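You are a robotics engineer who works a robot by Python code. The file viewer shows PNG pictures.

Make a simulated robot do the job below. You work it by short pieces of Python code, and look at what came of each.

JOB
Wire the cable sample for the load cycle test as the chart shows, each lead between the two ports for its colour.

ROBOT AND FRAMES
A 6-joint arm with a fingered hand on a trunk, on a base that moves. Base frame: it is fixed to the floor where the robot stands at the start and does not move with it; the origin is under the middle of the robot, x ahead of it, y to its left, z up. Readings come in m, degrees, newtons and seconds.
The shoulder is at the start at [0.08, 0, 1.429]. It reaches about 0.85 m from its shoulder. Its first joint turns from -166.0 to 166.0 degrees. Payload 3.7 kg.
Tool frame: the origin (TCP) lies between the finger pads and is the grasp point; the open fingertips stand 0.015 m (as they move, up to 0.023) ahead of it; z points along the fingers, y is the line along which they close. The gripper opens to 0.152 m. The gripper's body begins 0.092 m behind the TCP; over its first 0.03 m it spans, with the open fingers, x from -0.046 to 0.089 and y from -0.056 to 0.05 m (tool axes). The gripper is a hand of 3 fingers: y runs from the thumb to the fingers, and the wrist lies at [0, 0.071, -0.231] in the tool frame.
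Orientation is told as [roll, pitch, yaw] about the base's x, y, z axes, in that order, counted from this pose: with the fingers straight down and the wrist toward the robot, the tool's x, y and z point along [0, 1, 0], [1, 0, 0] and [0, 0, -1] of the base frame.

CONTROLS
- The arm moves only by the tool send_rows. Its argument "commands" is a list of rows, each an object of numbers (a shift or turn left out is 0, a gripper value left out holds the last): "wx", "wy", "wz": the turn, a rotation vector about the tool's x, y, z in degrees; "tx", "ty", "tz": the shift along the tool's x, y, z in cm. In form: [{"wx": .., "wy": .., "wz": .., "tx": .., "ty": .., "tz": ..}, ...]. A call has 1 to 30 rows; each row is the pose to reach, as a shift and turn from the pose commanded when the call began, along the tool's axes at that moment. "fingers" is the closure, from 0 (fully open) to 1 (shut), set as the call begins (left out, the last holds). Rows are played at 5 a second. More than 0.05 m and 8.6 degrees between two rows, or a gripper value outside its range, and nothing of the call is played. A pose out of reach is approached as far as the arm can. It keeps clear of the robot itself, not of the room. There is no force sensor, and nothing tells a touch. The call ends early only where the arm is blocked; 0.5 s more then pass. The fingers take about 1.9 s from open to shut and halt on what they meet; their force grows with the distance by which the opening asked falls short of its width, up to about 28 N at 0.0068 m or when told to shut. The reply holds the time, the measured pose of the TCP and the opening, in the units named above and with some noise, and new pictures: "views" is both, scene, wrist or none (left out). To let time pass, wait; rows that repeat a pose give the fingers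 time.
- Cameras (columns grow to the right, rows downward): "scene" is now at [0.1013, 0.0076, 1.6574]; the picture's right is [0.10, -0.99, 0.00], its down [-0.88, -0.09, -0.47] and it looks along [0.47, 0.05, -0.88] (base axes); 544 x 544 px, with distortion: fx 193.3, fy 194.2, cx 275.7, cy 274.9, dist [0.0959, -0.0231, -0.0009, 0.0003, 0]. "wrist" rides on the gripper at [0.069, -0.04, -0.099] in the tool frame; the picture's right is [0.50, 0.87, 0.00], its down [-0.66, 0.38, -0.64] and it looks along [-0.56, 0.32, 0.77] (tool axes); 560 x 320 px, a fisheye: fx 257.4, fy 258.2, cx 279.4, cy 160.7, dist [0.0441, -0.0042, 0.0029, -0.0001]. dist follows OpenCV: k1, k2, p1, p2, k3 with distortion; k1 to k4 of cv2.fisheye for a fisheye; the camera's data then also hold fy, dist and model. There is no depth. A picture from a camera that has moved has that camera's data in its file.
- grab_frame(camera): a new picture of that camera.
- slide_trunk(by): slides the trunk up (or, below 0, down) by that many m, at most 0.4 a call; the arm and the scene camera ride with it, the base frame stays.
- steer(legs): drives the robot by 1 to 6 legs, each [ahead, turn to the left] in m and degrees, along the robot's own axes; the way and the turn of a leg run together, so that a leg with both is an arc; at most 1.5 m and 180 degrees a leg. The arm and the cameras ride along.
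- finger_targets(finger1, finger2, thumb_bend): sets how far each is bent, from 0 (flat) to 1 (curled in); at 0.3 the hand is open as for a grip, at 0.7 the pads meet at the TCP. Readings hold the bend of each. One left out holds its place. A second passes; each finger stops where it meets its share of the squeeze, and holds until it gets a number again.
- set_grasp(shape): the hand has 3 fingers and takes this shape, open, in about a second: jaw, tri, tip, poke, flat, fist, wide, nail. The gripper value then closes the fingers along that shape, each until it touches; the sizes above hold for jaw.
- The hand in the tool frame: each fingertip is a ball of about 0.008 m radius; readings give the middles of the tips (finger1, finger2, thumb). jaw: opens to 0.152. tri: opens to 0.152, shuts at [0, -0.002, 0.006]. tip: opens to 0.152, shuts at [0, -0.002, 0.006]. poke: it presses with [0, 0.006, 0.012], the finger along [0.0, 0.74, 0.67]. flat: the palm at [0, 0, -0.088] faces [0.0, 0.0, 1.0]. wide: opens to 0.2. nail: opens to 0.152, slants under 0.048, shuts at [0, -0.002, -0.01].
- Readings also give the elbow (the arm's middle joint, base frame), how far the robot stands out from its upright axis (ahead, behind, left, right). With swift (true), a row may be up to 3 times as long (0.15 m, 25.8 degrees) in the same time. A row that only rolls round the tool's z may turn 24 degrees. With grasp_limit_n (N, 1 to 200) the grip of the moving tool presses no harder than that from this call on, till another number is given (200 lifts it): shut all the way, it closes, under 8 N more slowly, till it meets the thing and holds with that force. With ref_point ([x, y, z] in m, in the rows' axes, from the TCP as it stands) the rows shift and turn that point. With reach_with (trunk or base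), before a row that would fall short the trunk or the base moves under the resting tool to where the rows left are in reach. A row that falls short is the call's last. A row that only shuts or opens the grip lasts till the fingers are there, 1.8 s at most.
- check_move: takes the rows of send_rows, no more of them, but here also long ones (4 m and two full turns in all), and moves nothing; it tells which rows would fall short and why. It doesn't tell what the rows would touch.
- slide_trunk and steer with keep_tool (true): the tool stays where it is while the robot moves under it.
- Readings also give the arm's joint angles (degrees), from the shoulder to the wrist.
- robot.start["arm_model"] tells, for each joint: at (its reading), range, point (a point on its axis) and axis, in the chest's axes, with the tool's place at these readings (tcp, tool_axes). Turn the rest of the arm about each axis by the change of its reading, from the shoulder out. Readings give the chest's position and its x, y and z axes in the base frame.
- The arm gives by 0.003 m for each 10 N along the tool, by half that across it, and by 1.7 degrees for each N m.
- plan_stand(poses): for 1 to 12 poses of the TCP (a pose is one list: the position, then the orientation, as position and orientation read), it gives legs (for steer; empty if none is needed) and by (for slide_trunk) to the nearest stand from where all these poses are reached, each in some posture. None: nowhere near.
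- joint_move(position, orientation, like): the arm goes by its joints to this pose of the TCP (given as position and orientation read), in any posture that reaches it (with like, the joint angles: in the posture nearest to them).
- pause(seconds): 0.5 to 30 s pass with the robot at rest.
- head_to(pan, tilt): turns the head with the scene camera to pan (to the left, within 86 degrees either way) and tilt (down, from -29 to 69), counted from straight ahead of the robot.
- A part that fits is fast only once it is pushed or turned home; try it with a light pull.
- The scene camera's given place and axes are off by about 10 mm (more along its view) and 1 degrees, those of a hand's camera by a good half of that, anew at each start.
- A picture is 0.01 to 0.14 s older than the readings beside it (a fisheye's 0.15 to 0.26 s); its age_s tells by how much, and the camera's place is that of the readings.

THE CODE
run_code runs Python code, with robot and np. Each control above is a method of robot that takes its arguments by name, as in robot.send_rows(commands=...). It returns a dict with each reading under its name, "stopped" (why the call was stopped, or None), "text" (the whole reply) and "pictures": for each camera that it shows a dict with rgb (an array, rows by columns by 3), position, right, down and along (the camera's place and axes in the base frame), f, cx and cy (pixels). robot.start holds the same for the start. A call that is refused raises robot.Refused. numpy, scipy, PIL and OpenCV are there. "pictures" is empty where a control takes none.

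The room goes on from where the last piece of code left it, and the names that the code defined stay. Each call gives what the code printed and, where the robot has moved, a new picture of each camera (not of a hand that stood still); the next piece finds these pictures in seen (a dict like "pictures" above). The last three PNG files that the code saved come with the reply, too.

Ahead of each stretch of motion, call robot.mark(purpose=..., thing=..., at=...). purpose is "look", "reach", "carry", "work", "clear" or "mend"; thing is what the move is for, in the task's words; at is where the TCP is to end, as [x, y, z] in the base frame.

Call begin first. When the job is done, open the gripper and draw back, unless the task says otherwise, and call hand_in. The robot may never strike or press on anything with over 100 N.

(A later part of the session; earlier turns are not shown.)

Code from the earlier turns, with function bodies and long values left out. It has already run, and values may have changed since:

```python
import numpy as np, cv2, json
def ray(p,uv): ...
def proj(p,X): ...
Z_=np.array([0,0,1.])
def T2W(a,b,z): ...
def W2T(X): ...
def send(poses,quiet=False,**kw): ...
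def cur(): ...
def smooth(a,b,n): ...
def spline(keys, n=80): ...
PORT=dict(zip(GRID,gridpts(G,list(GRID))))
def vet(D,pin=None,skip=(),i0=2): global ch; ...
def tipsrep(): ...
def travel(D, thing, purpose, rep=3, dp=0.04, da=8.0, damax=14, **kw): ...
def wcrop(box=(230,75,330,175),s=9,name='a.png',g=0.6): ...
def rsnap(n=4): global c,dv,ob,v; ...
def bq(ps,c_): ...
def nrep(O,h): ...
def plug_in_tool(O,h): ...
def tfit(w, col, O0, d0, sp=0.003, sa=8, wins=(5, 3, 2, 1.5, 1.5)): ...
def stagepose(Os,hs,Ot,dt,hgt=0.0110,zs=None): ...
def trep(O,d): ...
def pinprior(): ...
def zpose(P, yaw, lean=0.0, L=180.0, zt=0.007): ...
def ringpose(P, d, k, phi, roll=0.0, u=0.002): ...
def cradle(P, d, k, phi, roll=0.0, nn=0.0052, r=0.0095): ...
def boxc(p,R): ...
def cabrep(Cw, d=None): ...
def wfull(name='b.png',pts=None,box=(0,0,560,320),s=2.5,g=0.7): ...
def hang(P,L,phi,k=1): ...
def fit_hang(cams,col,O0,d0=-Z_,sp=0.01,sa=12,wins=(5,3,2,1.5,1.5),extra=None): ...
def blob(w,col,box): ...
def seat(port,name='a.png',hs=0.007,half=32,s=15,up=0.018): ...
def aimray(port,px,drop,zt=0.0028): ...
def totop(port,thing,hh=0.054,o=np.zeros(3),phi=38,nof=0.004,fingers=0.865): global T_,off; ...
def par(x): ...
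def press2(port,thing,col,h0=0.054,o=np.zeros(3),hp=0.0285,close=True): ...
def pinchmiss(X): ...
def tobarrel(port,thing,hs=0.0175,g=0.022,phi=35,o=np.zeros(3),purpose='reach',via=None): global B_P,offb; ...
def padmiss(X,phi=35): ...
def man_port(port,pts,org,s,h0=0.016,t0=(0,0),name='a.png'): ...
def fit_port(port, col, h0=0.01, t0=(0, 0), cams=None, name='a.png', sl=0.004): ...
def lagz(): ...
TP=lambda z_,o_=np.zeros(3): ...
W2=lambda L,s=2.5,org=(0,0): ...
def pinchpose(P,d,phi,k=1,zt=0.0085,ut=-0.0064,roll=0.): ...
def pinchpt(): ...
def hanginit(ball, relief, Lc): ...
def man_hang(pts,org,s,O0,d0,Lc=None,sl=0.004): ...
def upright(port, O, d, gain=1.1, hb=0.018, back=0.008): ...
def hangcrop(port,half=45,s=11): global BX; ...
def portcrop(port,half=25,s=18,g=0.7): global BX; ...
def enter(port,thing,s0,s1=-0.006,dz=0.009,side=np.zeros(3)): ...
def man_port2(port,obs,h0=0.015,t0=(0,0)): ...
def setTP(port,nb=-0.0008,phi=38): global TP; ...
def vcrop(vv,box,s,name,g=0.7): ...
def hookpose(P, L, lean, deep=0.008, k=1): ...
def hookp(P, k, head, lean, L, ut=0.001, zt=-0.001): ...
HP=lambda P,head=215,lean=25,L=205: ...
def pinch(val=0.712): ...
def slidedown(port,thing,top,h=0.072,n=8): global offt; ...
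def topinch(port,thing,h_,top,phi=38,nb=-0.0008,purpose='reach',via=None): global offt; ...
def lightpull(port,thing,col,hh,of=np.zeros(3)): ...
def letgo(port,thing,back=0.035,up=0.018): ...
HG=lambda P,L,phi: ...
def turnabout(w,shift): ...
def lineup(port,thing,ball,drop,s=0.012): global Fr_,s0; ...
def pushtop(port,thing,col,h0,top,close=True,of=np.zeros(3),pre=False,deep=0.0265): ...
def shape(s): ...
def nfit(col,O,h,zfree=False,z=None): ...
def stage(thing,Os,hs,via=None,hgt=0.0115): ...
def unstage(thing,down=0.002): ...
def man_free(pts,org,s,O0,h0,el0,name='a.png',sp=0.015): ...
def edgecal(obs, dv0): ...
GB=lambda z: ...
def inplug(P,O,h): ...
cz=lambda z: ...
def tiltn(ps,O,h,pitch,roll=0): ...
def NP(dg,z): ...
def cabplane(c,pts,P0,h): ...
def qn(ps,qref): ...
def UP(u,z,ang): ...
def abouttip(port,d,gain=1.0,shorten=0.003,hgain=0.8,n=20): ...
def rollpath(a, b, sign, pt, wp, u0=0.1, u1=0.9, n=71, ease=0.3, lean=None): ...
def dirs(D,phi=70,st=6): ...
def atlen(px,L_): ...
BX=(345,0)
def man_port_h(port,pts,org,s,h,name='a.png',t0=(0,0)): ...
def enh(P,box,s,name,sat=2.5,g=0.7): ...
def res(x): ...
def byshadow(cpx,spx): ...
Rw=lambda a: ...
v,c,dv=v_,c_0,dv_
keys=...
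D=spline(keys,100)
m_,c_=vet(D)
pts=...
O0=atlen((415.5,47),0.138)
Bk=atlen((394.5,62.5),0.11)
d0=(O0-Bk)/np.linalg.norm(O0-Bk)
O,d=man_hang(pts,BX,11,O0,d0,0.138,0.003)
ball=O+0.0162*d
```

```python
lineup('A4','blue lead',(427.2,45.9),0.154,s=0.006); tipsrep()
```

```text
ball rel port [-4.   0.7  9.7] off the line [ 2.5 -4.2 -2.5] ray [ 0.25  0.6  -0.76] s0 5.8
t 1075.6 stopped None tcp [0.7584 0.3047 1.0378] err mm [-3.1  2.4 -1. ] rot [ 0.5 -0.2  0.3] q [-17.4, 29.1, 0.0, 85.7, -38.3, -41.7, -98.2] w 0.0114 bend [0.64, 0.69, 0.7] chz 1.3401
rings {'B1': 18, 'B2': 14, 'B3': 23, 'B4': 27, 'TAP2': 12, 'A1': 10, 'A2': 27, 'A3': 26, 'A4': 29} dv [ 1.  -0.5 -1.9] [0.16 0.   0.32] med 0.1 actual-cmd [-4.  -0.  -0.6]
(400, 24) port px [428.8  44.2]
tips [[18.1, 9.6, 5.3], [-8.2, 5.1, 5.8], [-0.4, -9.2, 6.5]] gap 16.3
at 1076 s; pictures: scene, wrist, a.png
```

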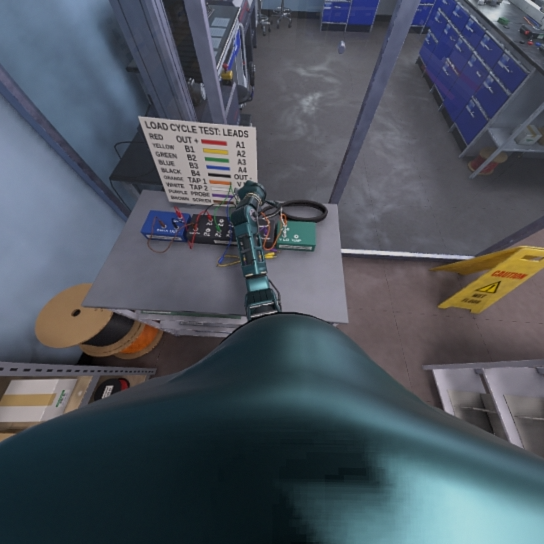

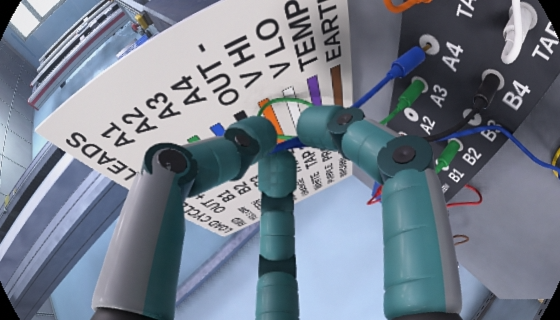

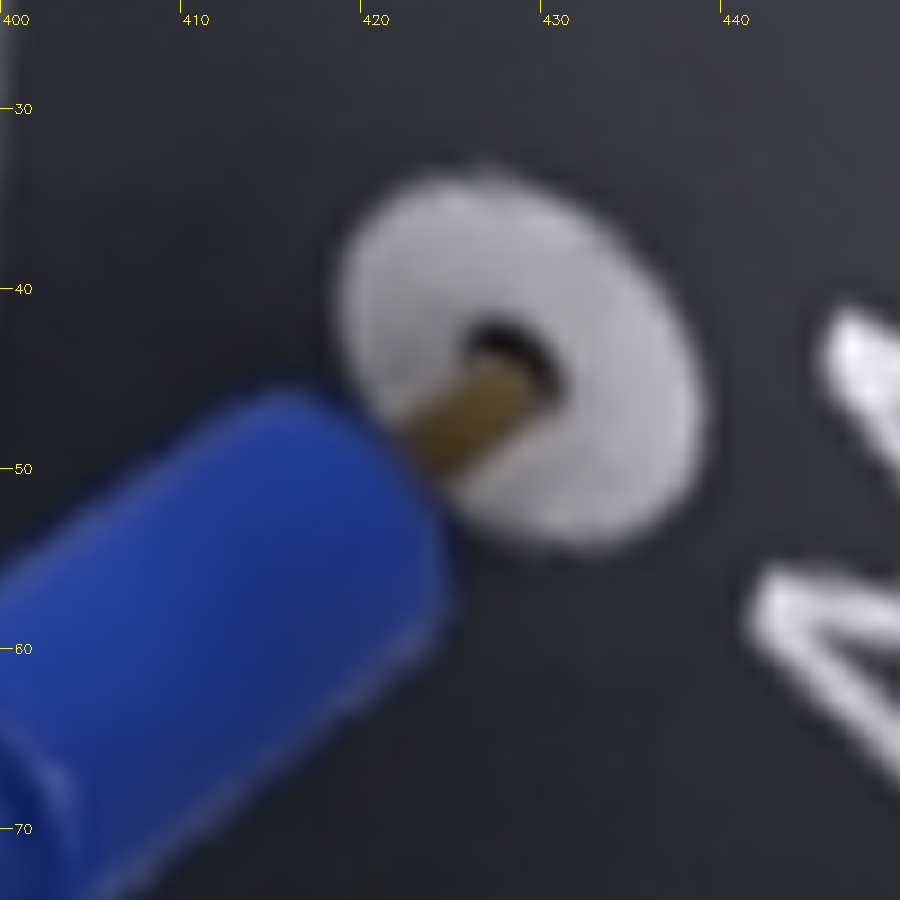

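```python
Fr_,s0=aimray('A4',(427.6,45.9),0.154)
enter('A4','blue lead',s0,s1=-0.0065,dz=0.004); tipsrep()
```

```text
ball rel port [-1.7 -3.6  7.3] off the line [ 0.2 -0.1  0. ] ray [ 0.25  0.6  -0.76] s0 6.0
t 1078.1 stopped None tcp [0.7622 0.3114 1.0254] err mm [-2.5  1.9 -0.3] rot [ 0.5 -0.2  0.3] q [-18.1, 29.3, 0.0, 82.4, -41.4, -39.8, -94.4] w 0.0114 bend [0.64, 0.69, 0.7] chz 1.3401
rings {'B1': 9, 'B2': 12, 'B3': 24, 'B4': 27, 'TAP2': 10, 'A2': 27, 'A3': 16, 'A4': 32} dv [-0.  -1.7 -0.3] [ 0.2  -0.02  0.24] med 0.1 actual-cmd [-4.3 -0.3 -0.4]
(382, 12) port px [426.6  46.9]
tips [[18.1, 9.6, 5.3], [-8.2, 5.1, 5.8], [-0.4, -9.2, 6.5]] gap 16.3
at 1078 s; pictures: scene, wrist, a.png
```

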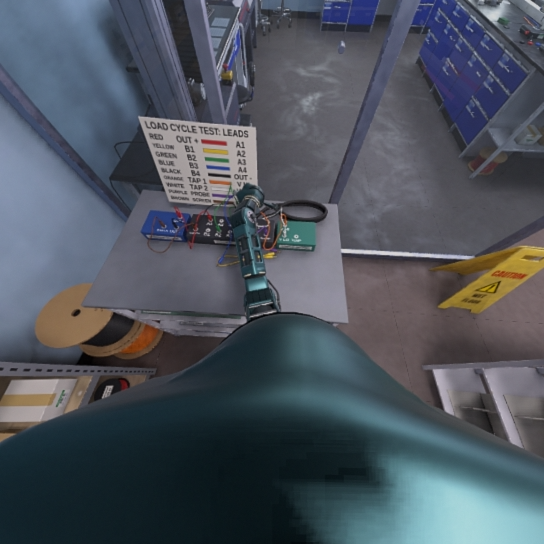

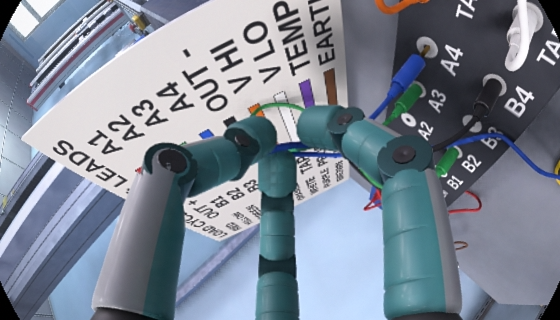

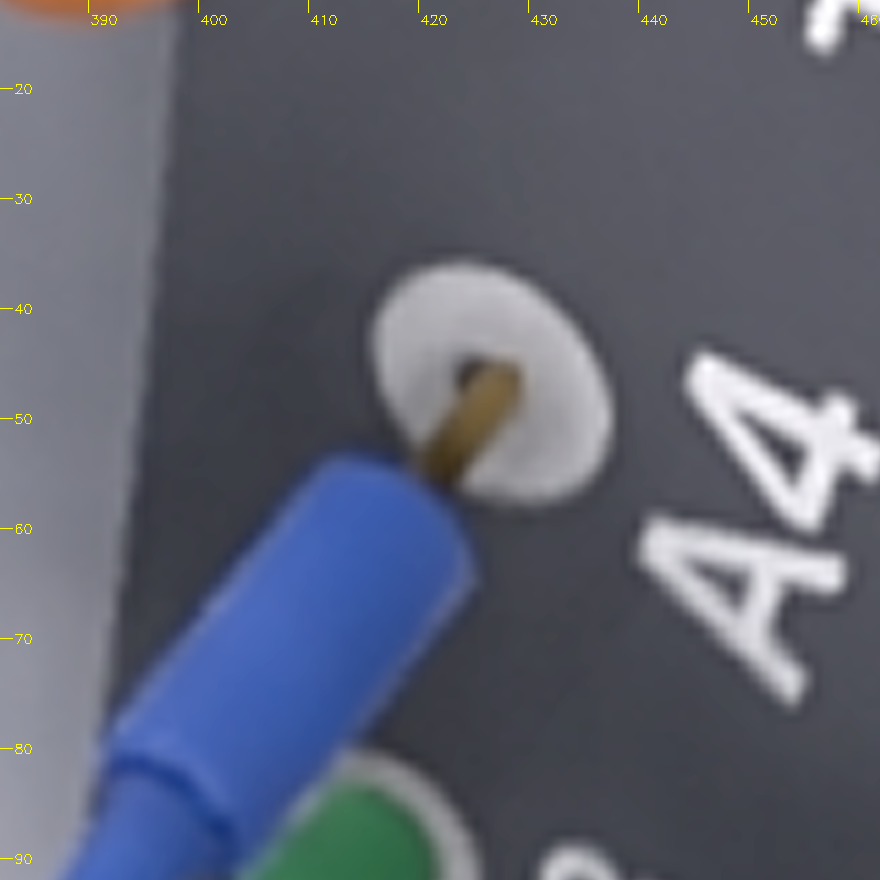

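```python
pts={'side':[(300,480),(205,605),(110,735),(455,610),(390,692),(290,822)],'front':[(330,457),(370,458),(440,500),(474,560)],'back':[(103,755),(140,748),(200,785),(245,840)],'pin':[(420,452),(465,395),(465,470),(505,415)],'apex':[(500,362),(520,378)]}
O,d=man_port('A4',pts,BX,11,h0=0.018,t0=(0,15)); ball=O+0.0162*d; print(W2T(ball-PORT['A4'])*1000, W2T(pinchpt()-PORT['A4'])*1000); wcrop((410,30,445,65),24,'b.png',0.8)
```

```text
manfit [15.7  0.9 14.8 -0.6  0. ] sd [0.5 0.4 0.9 0.3 0.3] rms 0.68
[-0.5667 -0.3653 -0.4669] [ 11.4781 -24.6469 151.9086]
at 1078 s; pictures: a.png, b.png
```

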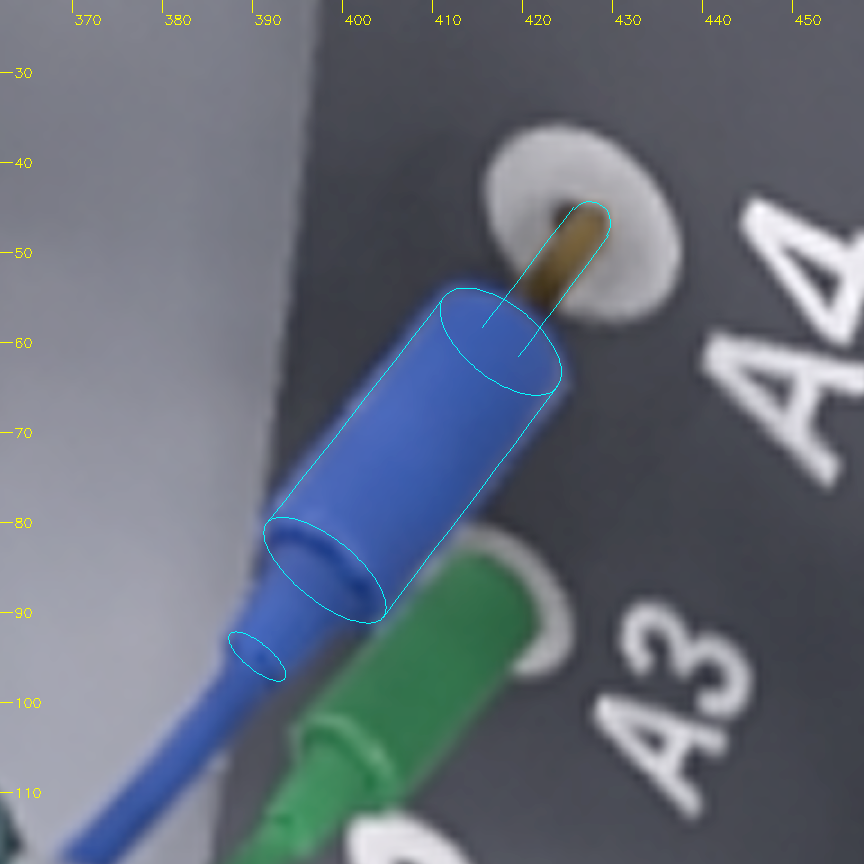

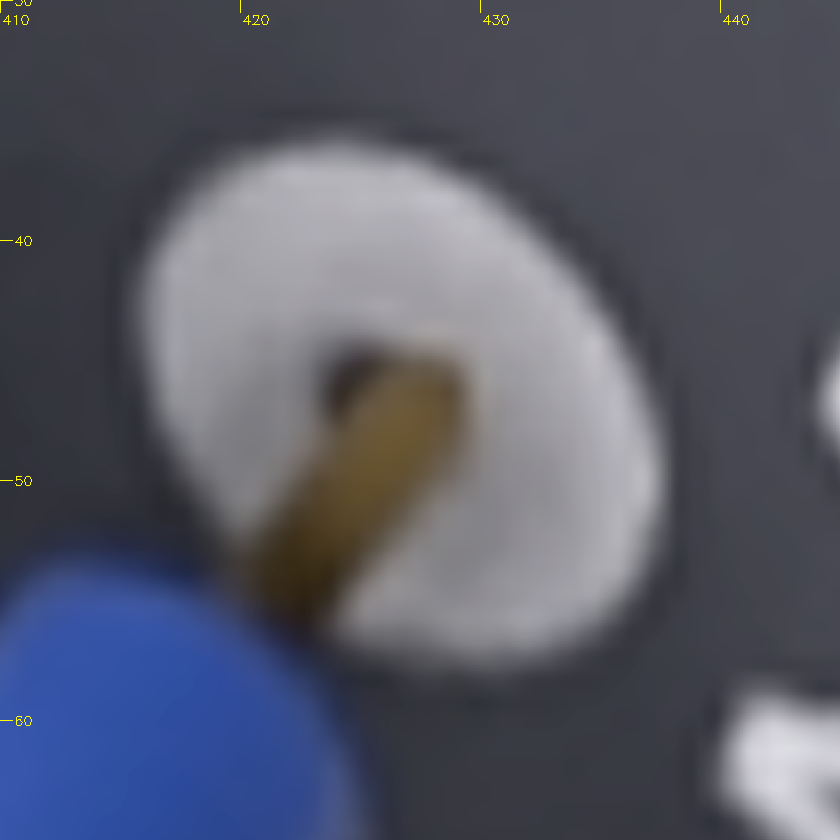

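```python
p0,R0_=cur(); rows=[(p0+T2W(0.0003*i,0.0004*i,0.00095*i),R0_) for i in range(1,7)]
robot.mark(purpose='mend',thing='blue lead into A4',at=rows[-1][0].tolist()); send(rows+[rows[-1]]*4); rsnap(4); portcrop('A4',40,11); print(W2T(pinchpt()-PORT['A4'])*1000); wcrop((410,30,445,65),24,'b.png',0.8)
```

```text
t 1080.2 stopped None tcp [0.7638 0.313  1.0307] err mm [-2.8  1.1 -0.7] rot [ 0.5 -0.2  0.3] q [-18.3, 30.0, 0.0, 82.5, -41.1, -40.5, -94.9] w 0.0114 bend [0.64, 0.69, 0.7] chz 1.3401
rings {'B1': 19, 'B2': 12, 'B3': 24, 'B4': 27, 'TAP2': 5, 'A1': 5, 'A2': 27, 'A3': 23, 'A4': 29} dv [-0.5 -1.8 -1.1] [ 0.15 -0.03  0.29] med 0.11 actual-cmd [-4.2 -0.2 -0.2]
(388, 7) port px [432.4  41.9]
[ 13.4228 -22.1345 157.8365]
at 1080 s; pictures: scene, wrist, a.png, b.png
```

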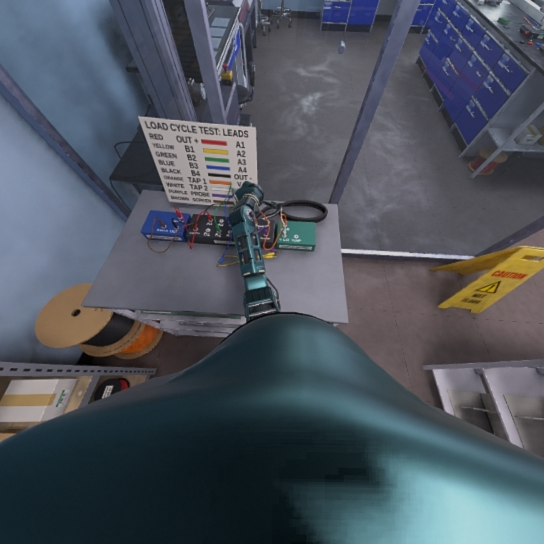

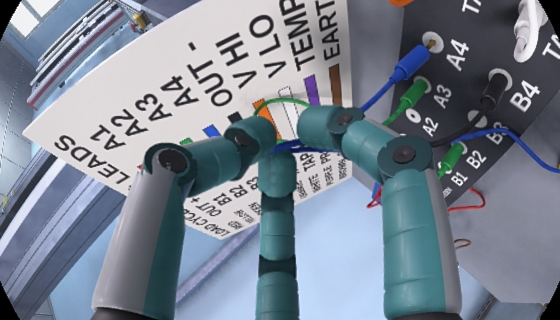

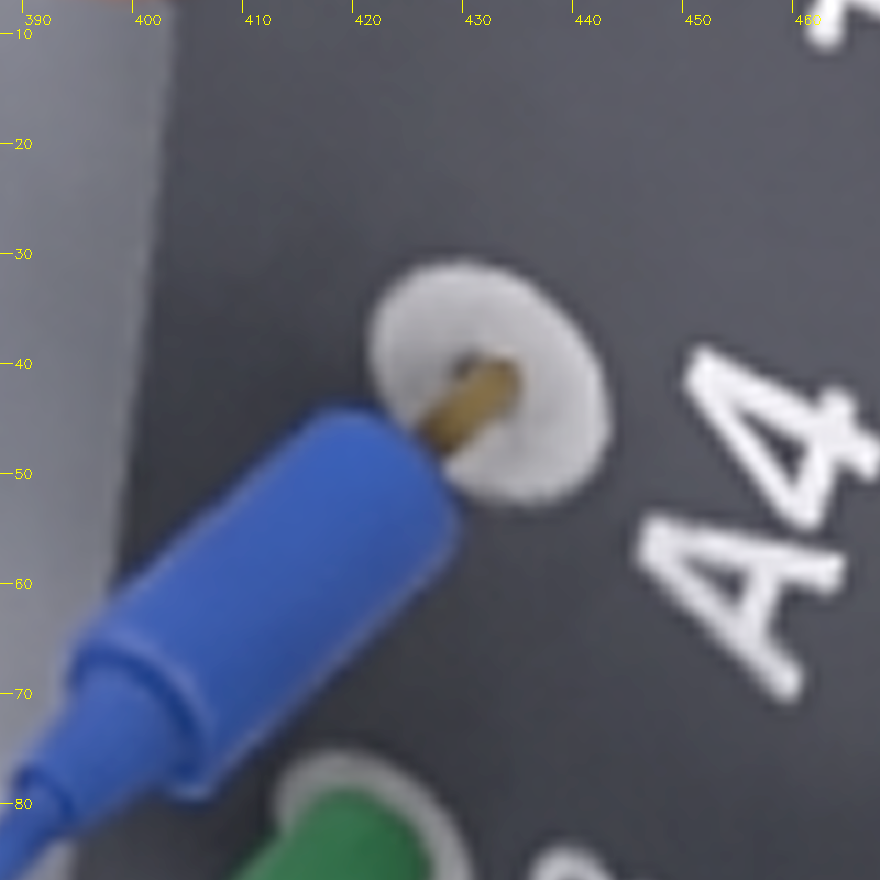

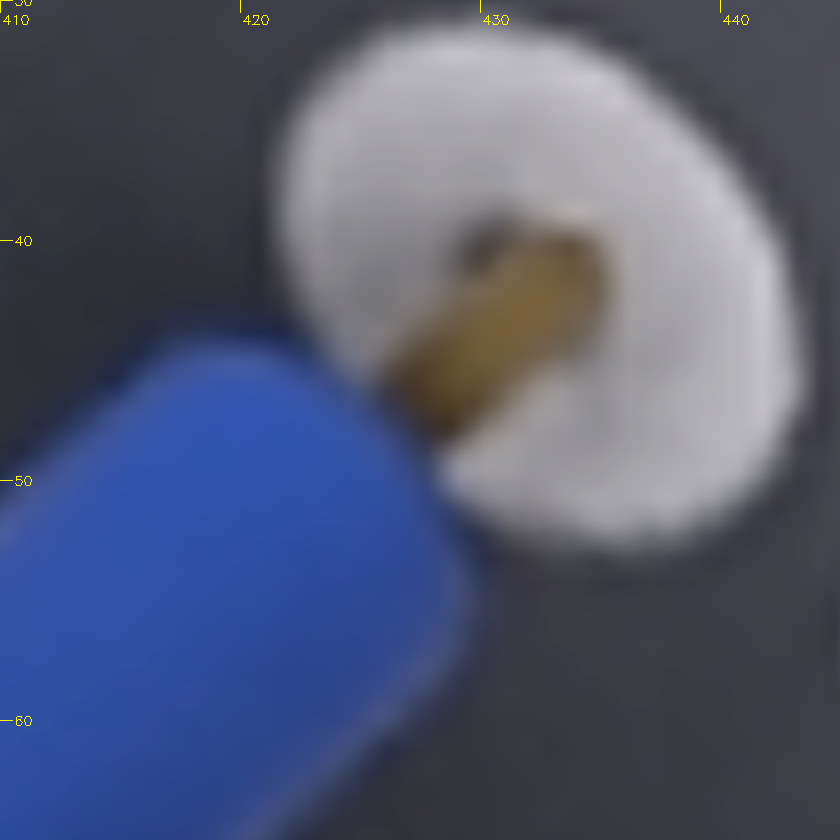

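```python
t=Fr_(0.0045); t=(t[0]+0.0012*Z_,t[1]); send(smooth(cur(),t,4)+[t]*6); rsnap(4); portcrop('A4',g=1.0); print(W2T(pinchpt()-PORT['A4'])*1000)
```

```text
t 1082.3 stopped None tcp [0.759  0.304  1.0373] err mm [-3.1  0.8 -1.6] rot [ 0.5 -0.2  0.3] q [-17.4, 29.3, 0.0, 85.3, -38.5, -41.5, -97.9] w 0.0114 bend [0.64, 0.69, 0.7] chz 1.3401
rings {'B1': 19, 'B2': 12, 'B3': 27, 'B4': 27, 'TAP2': 11, 'A1': 8, 'A2': 27, 'A3': 26, 'A4': 30} dv [ 1.  -2.  -0.6] [0.23 0.03 0.23] med 0.11 actual-cmd [-3.2 -0.1 -1.2]
(401, 24) port px [430.   44.6]
[  9.9165 -30.7964 164.2857]
at 1082 s; pictures: scene, wrist, a.png
```

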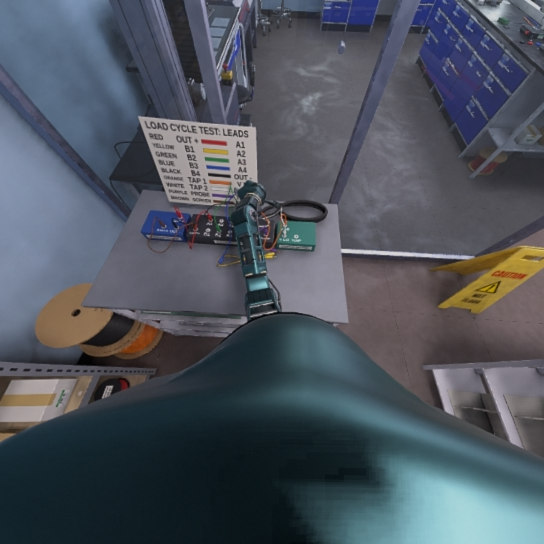

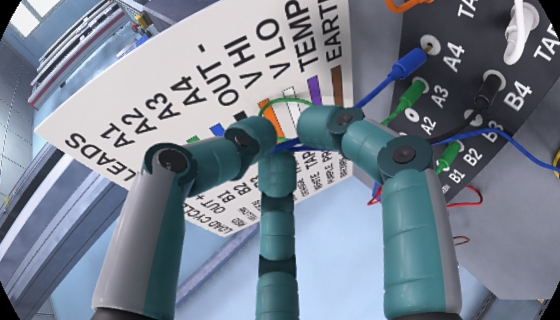

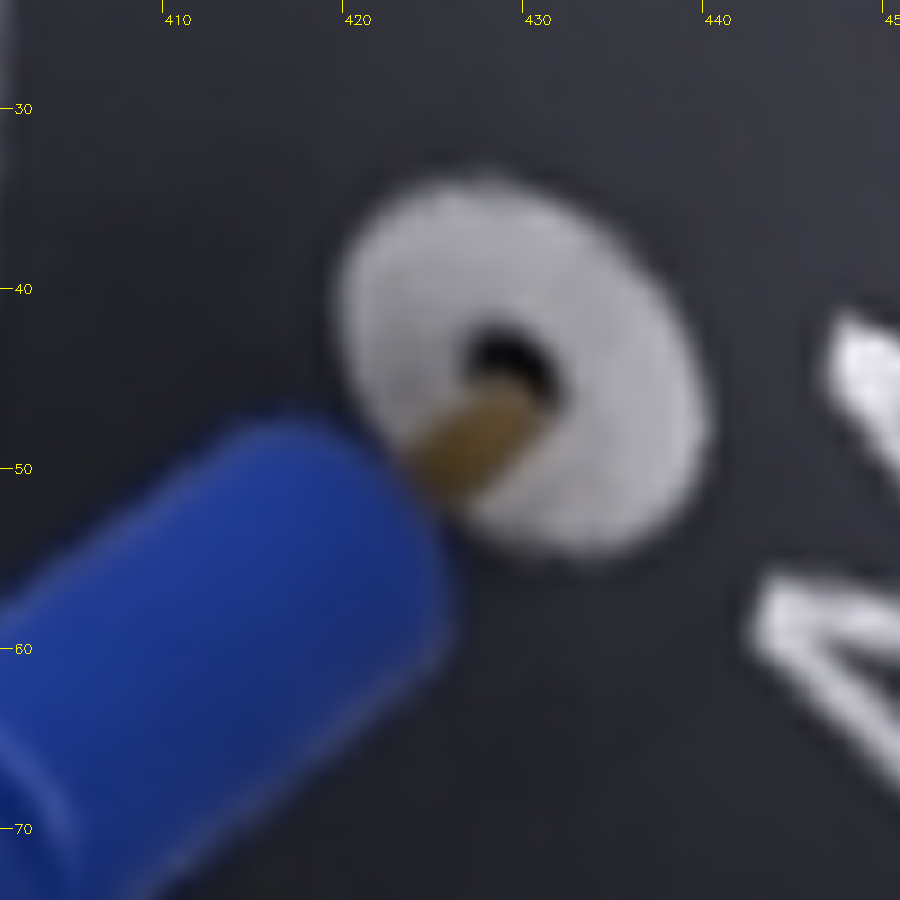

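```python
Fr_,s0=aimray('A4',(429.0,47.1),0.1555)
t=Fr_(0.0025); send(smooth(cur(),t,4)+[t]*5); rsnap(4); portcrop('A4',g=1.0); print(W2T(pinchpt()-PORT['A4'])*1000)
```

```text
ball rel port [-1.4 -1.2  5.3] off the line [ 0.7 -0.6 -0.2] ray [ 0.25  0.6  -0.76] s0 3.0
t 1084.2 stopped None tcp [0.7594 0.303  1.0363] err mm [-3.4  0.1 -2. ] rot [ 0.5 -0.2  0.3] q [-17.3, 29.3, 0.0, 85.2, -38.4, -41.4, -98.0] w 0.0114 bend [0.64, 0.69, 0.7] chz 1.3401
rings {'B1': 18, 'B2': 12, 'B3': 28, 'B4': 27, 'TAP2': 11, 'A1': 8, 'A2': 27, 'A3': 26, 'A4': 29} dv [ 0.7 -2.5 -1. ] [0.2  0.03 0.25] med 0.12 actual-cmd [-4.  -0.9 -0.8]
(401, 25) port px [429.7  45.6]
[  9.9324 -31.7886 164.0681]
at 1084 s; pictures: scene, wrist, a.png
```

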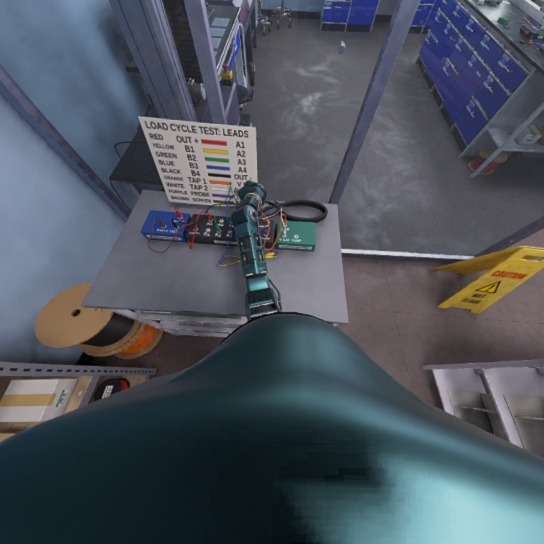

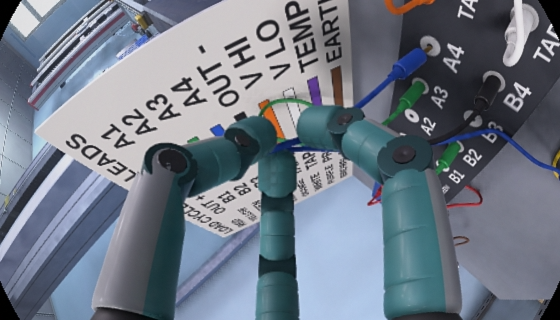

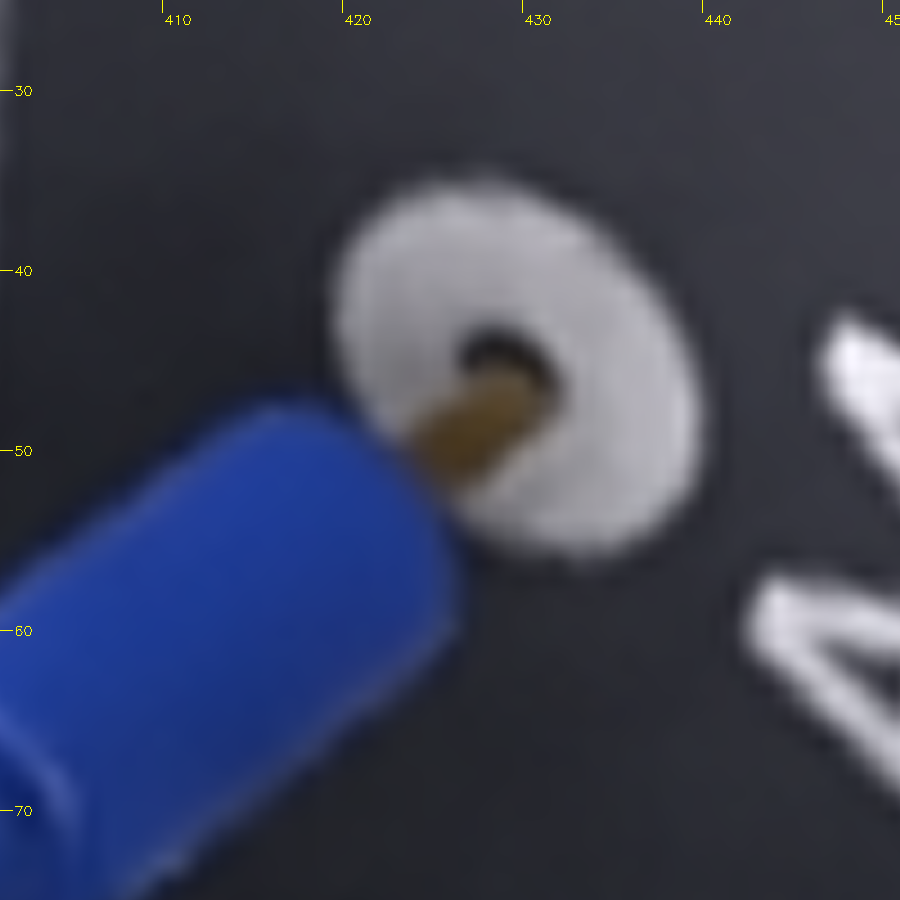

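```python
Fr_,s0=aimray('A4',(429.3,47.1),0.1525); hz=ray(c,np.array([(429.3,47.1)]))[0]; hz[2]=0; hz/=np.linalg.norm(hz)
rows=[(Fr_(s)[0]+0.0008*hz,Fr_(s)[1]) for s in (s0-0.001,s0-0.002,s0-0.003,s0-0.004)]
robot.mark(purpose='carry',thing='blue lead into A4',at=Fr_(-0.004)[0].tolist()); send(rows+[rows[-1]]*4); rsnap(4); portcrop('A4',g=1.0); print(W2T(pinchpt()-PORT['A4'])*1000)
```

```text
ball rel port [-2.5 -4.8  8.1] off the line [0.7 0.2 0.4] ray [ 0.24  0.6  -0.76] s0 7.5
t 1085.9 stopped None tcp [0.7601 0.3069 1.0343] err mm [-4.8  0.6 -1.4] rot [ 0.5 -0.2  0.3] q [-17.7, 29.5, 0.0, 84.1, -39.5, -41.0, -96.7] w 0.0114 bend [0.64, 0.69, 0.7] chz 1.3401
rings {'B1': 18, 'B2': 11, 'B3': 28, 'B4': 27, 'TAP2': 9, 'A1': 6, 'A2': 27, 'A3': 25, 'A4': 29} dv [ 0.8 -0.8 -0.2] [ 0.19 -0.04  0.28] med 0.1 actual-cmd [-4.6 -0.5 -1.1]
(401, 24) port px [430.5  44.6]
[ 11.3283 -28.0547 161.1175]
at 1086 s; pictures: scene, wrist, a.png
```

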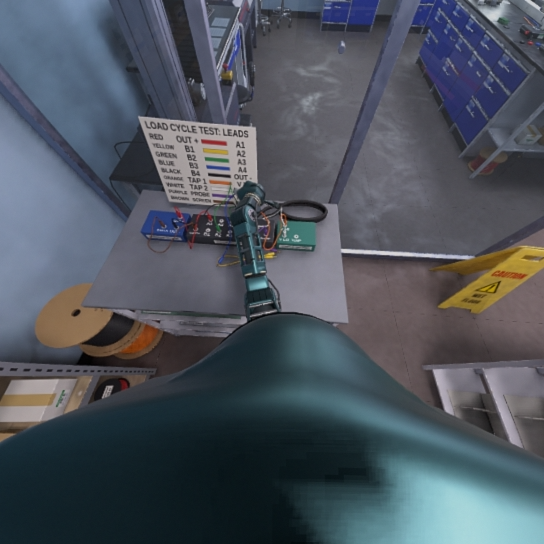

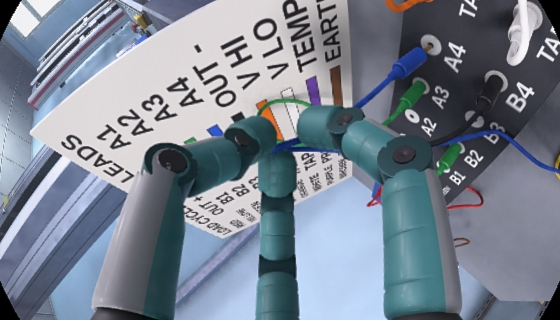

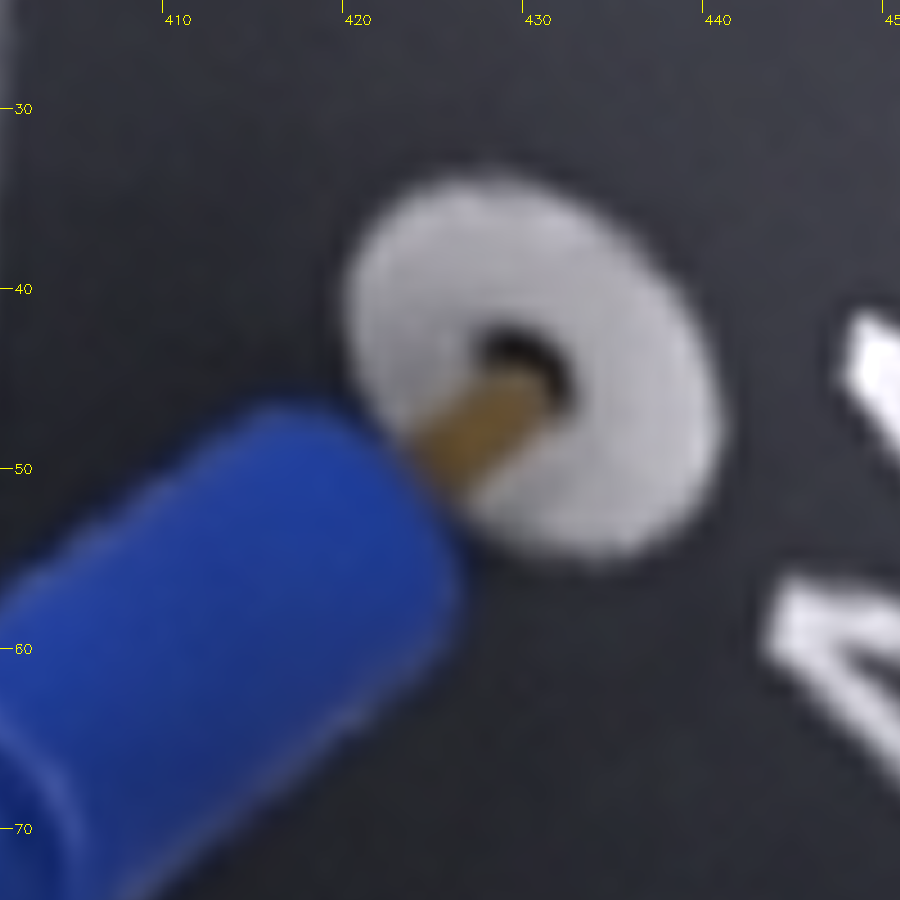

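```python
rows=[(Fr_(s)[0]+0.0009*hz,Fr_(s)[1]) for s in (0.0027,0.002,0.0013,0.0006,0.,-0.0006,-0.0012,-0.0018)]
send(rows+[rows[-1]]*4); rsnap(4); portcrop('A4',g=1.0); print(W2T(pinchpt()-PORT['A4'])*1000)
```

```text
t 1088.4 stopped None tcp [0.7622 0.3122 1.0308] err mm [-4.   2.5 -0.8] rot [ 0.5 -0.2  0.3] q [-18.2, 29.7, 0.0, 82.9, -40.8, -40.5, -95.2] w 0.0114 bend [0.64, 0.69, 0.7] chz 1.3401
rings {'B1': 17, 'B2': 11, 'B3': 29, 'B4': 27, 'TAP2': 6, 'A1': 3, 'A2': 27, 'A3': 26, 'A4': 29} dv [-0.6 -0.8 -0.4] [ 0.21 -0.06  0.33] med 0.12 actual-cmd [-5.   0.5 -0.9]
(401, 23) port px [430.5  43. ]
[ 12.2612 -23.6878 157.2847]
at 1088 s; pictures: scene, wrist, a.png
```

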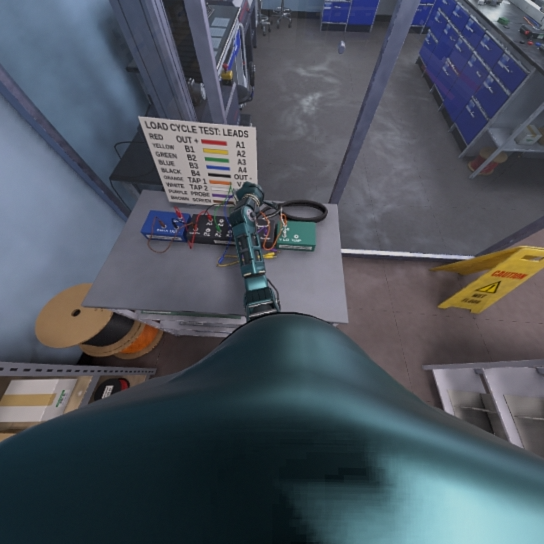

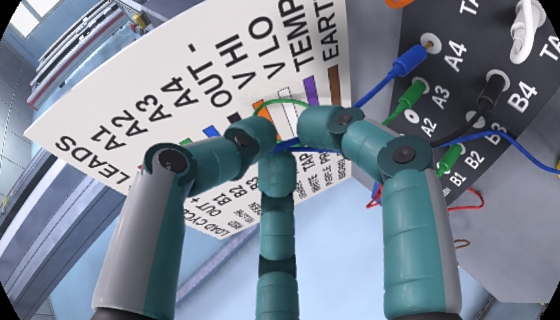

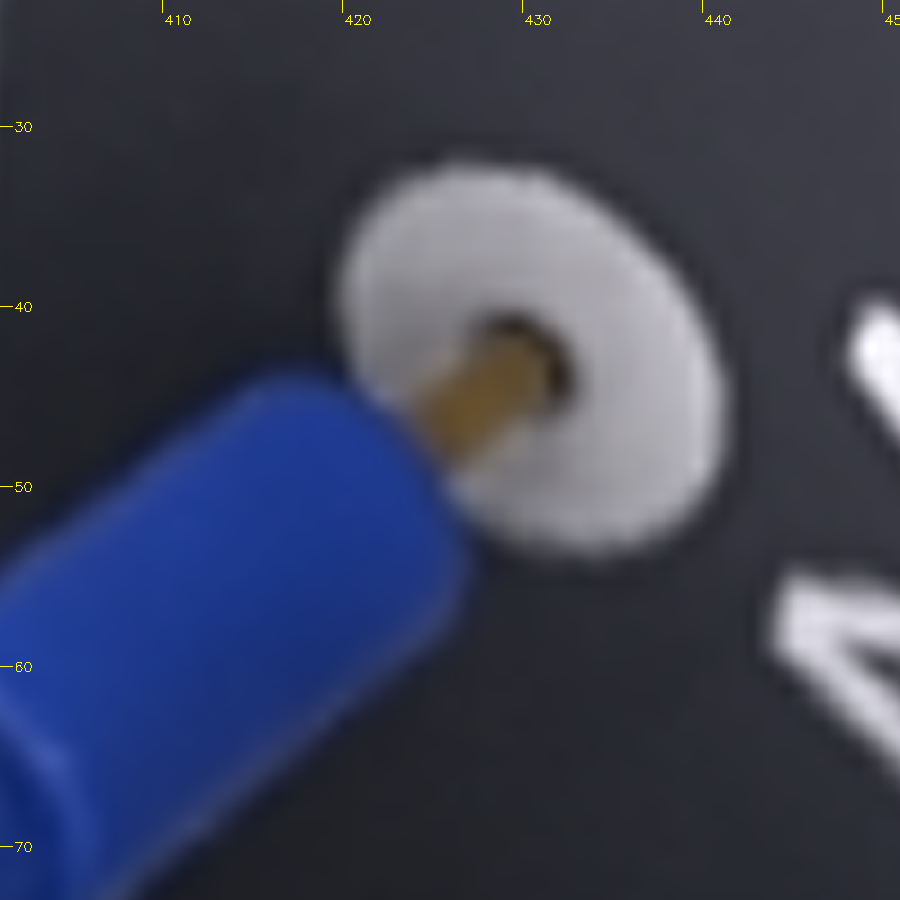

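```python
p0,R0_=cur(); rows=[(p0-0.001*i*Z_-0.0003*i*hz,R0_) for i in range(1,6)]
send(rows+[rows[-1]]*4); rsnap(4); portcrop('A4',40,11); print(W2T(pinchpt()-PORT['A4'])*1000); wfull('b.png')
```

```text
t 1090.3 stopped None tcp [0.7614 0.3085 1.0243] err mm [-4.2  0.2 -2.3] rot [ 0.5 -0.2  0.3] q [-17.9, 29.4, 0.0, 82.2, -41.3, -39.6, -94.5] w 0.0114 bend [0.64, 0.69, 0.7] chz 1.3401
rings {'B1': 9, 'B2': 11, 'B3': 28, 'B4': 27, 'TAP2': 11, 'A2': 27, 'A3': 19, 'A4': 28} dv [-0.4 -2.1 -0.7] [0.07 0.01 0.35] med 0.1 actual-cmd [-4.  -0.3 -1.4]
(383, 13) port px [427.6  48.6]
[ 12.7127 -25.8951 151.795 ]
at 1090 s; pictures: scene, wrist, a.png, b.png
```

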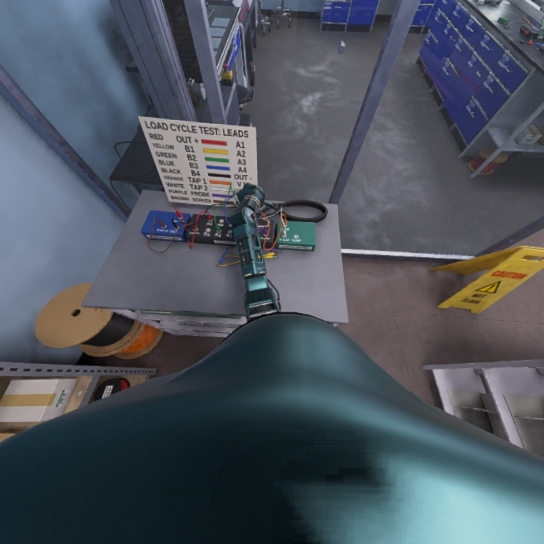

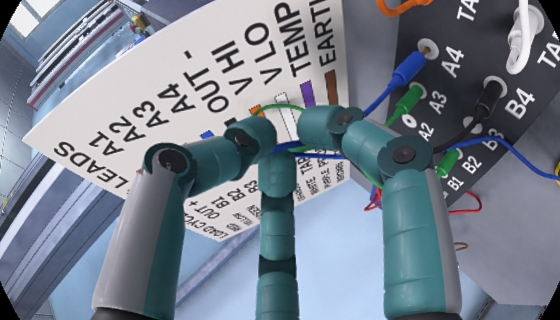

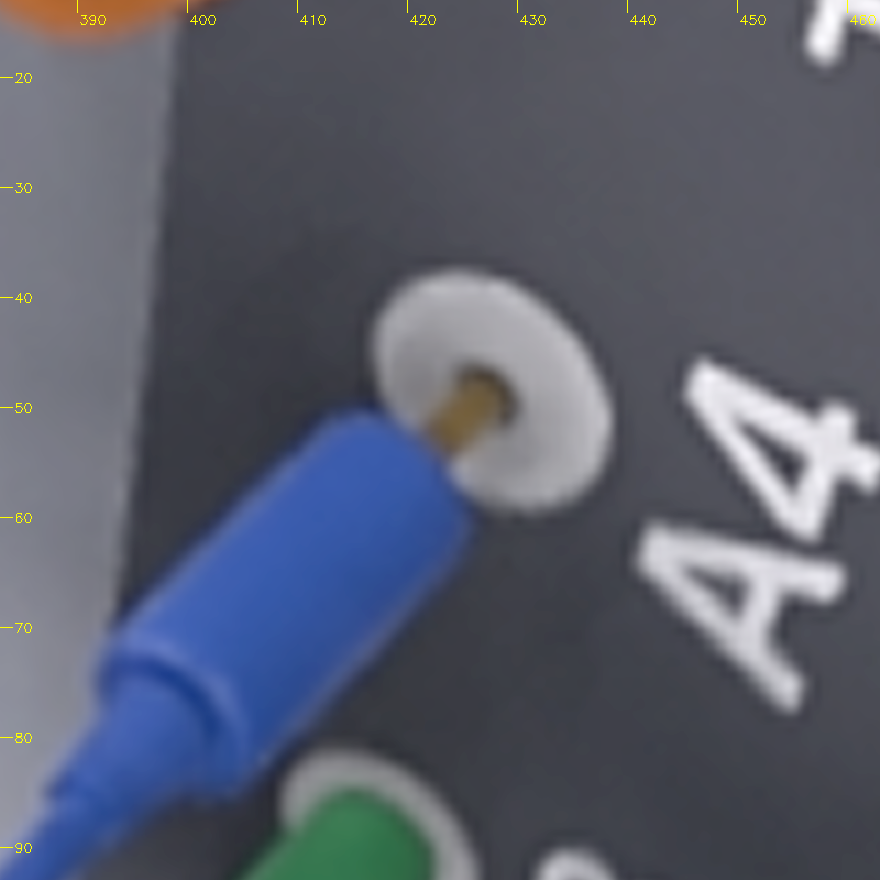

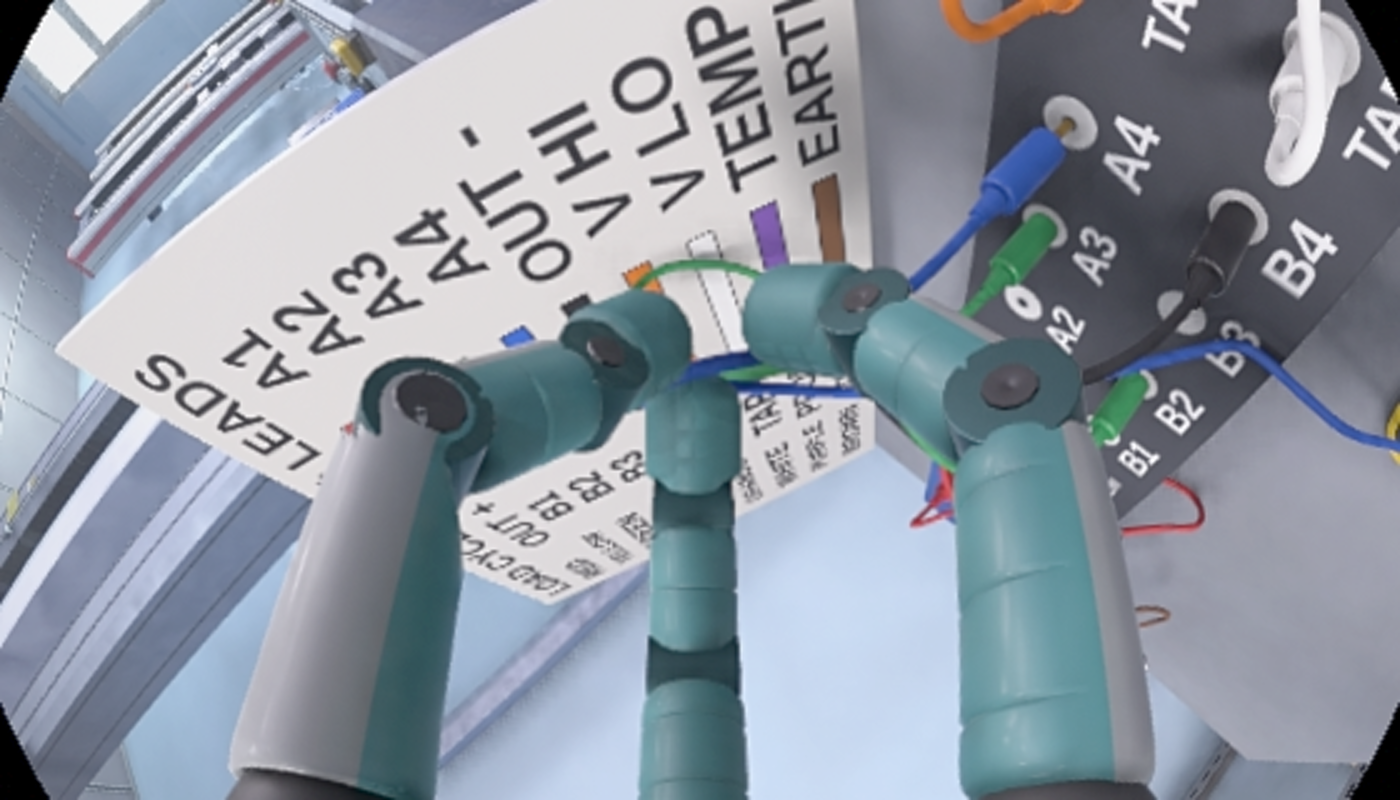

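```python
pts={'side':[(310,435),(215,530),(125,625),(440,572),(355,668),(270,765)],'front':[(345,412),(385,412),(440,455),(472,515)],'back':[(98,672),(125,645),(175,660),(235,720),(245,780)],'pin':[(425,425),(462,455)],'rel':[(48,795),(100,828)]}
O,d=man_port('A4',pts,BX,11,h0=0.0146,t0=(0,5)); wcrop((225,100,365,190),8,'b.png',0.8)
```

```text
manfit [12.9  3.8  7.2 -0.1 -0.3] sd [0.7 0.5 1.  0.3 0.3] rms 0.55
at 1090 s; pictures: a.png, b.png
```

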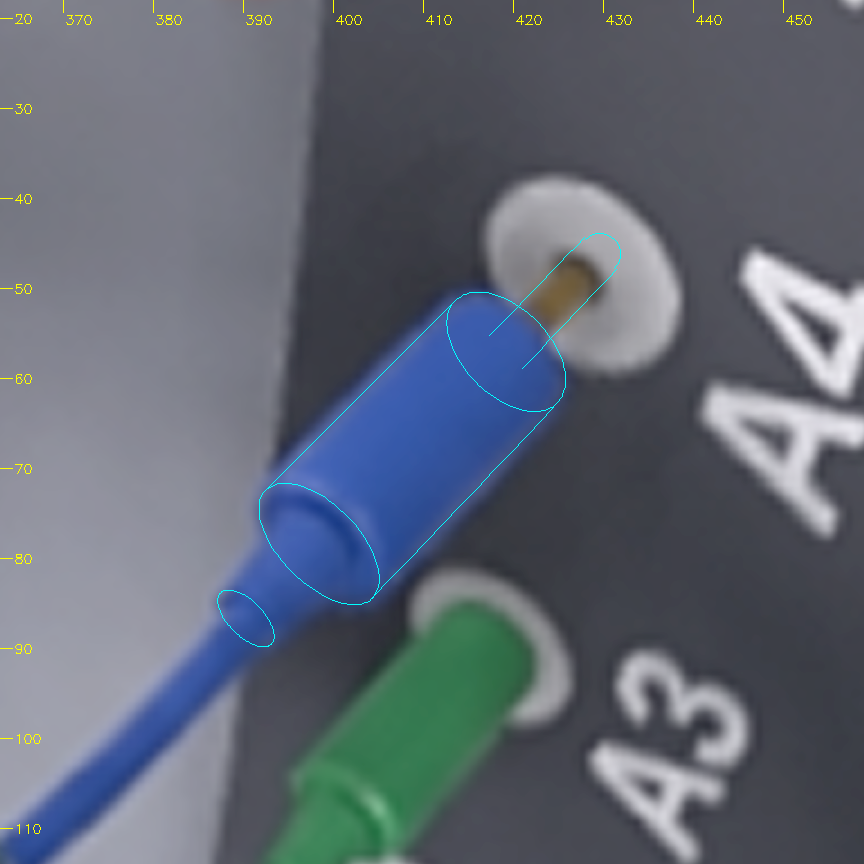

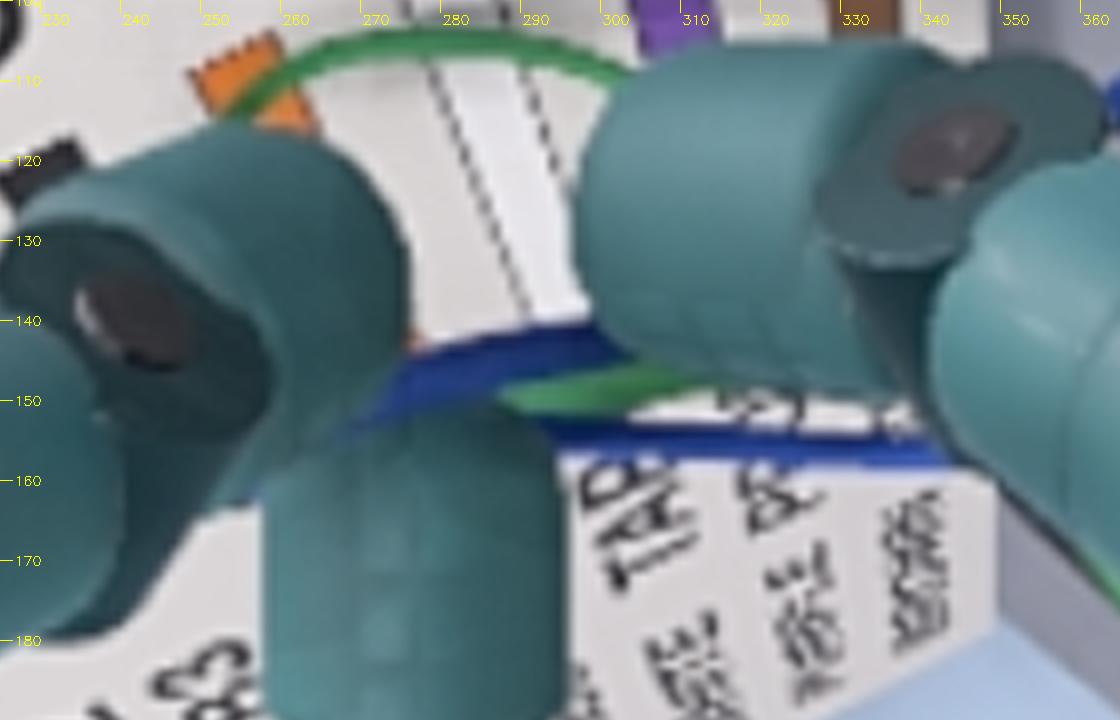

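```python
top=T2W(0.002,0.005,0)
slidedown('A4','blue plug',top,h=0.082,n=10); wfull('b.png')
```

```text
q end [ -22.   38.    0.   66.  -41.  -49. -100.] margin 63.7 min|q6| 40.0 {'table': (108, 0, 9), 'box': (55, 0, 9), 'chart': (31, 14, 2), 'plugs': (26, 2, 9)}
t 1093.2 stopped None tcp [0.7504 0.3392 0.9568] err mm [-3.8  0.4 -0.3] rot [ 0.3 -0.3  0.2] q [-22.5, 36.6, 0.0, 67.1, -41.2, -49.3, -99.8] w 0.0201 bend [0.65, 0.65, 0.65] chz 1.3401
rings {'SCREEN': 11, 'B3': 11, 'B4': 27, 'A1': 14, 'A3': 9, 'A4': 28, 'OUT-': 8, 'OUT+': 21} dv [ 1.  -1.7 -0. ] [ 0.03 -0.04  0.14] med 0.16 actual-cmd [-3.2 -0.3  0.3]
(287, 22) port px [337.1  60.9]
at 1093 s; pictures: scene, wrist, a.png, b.png
```

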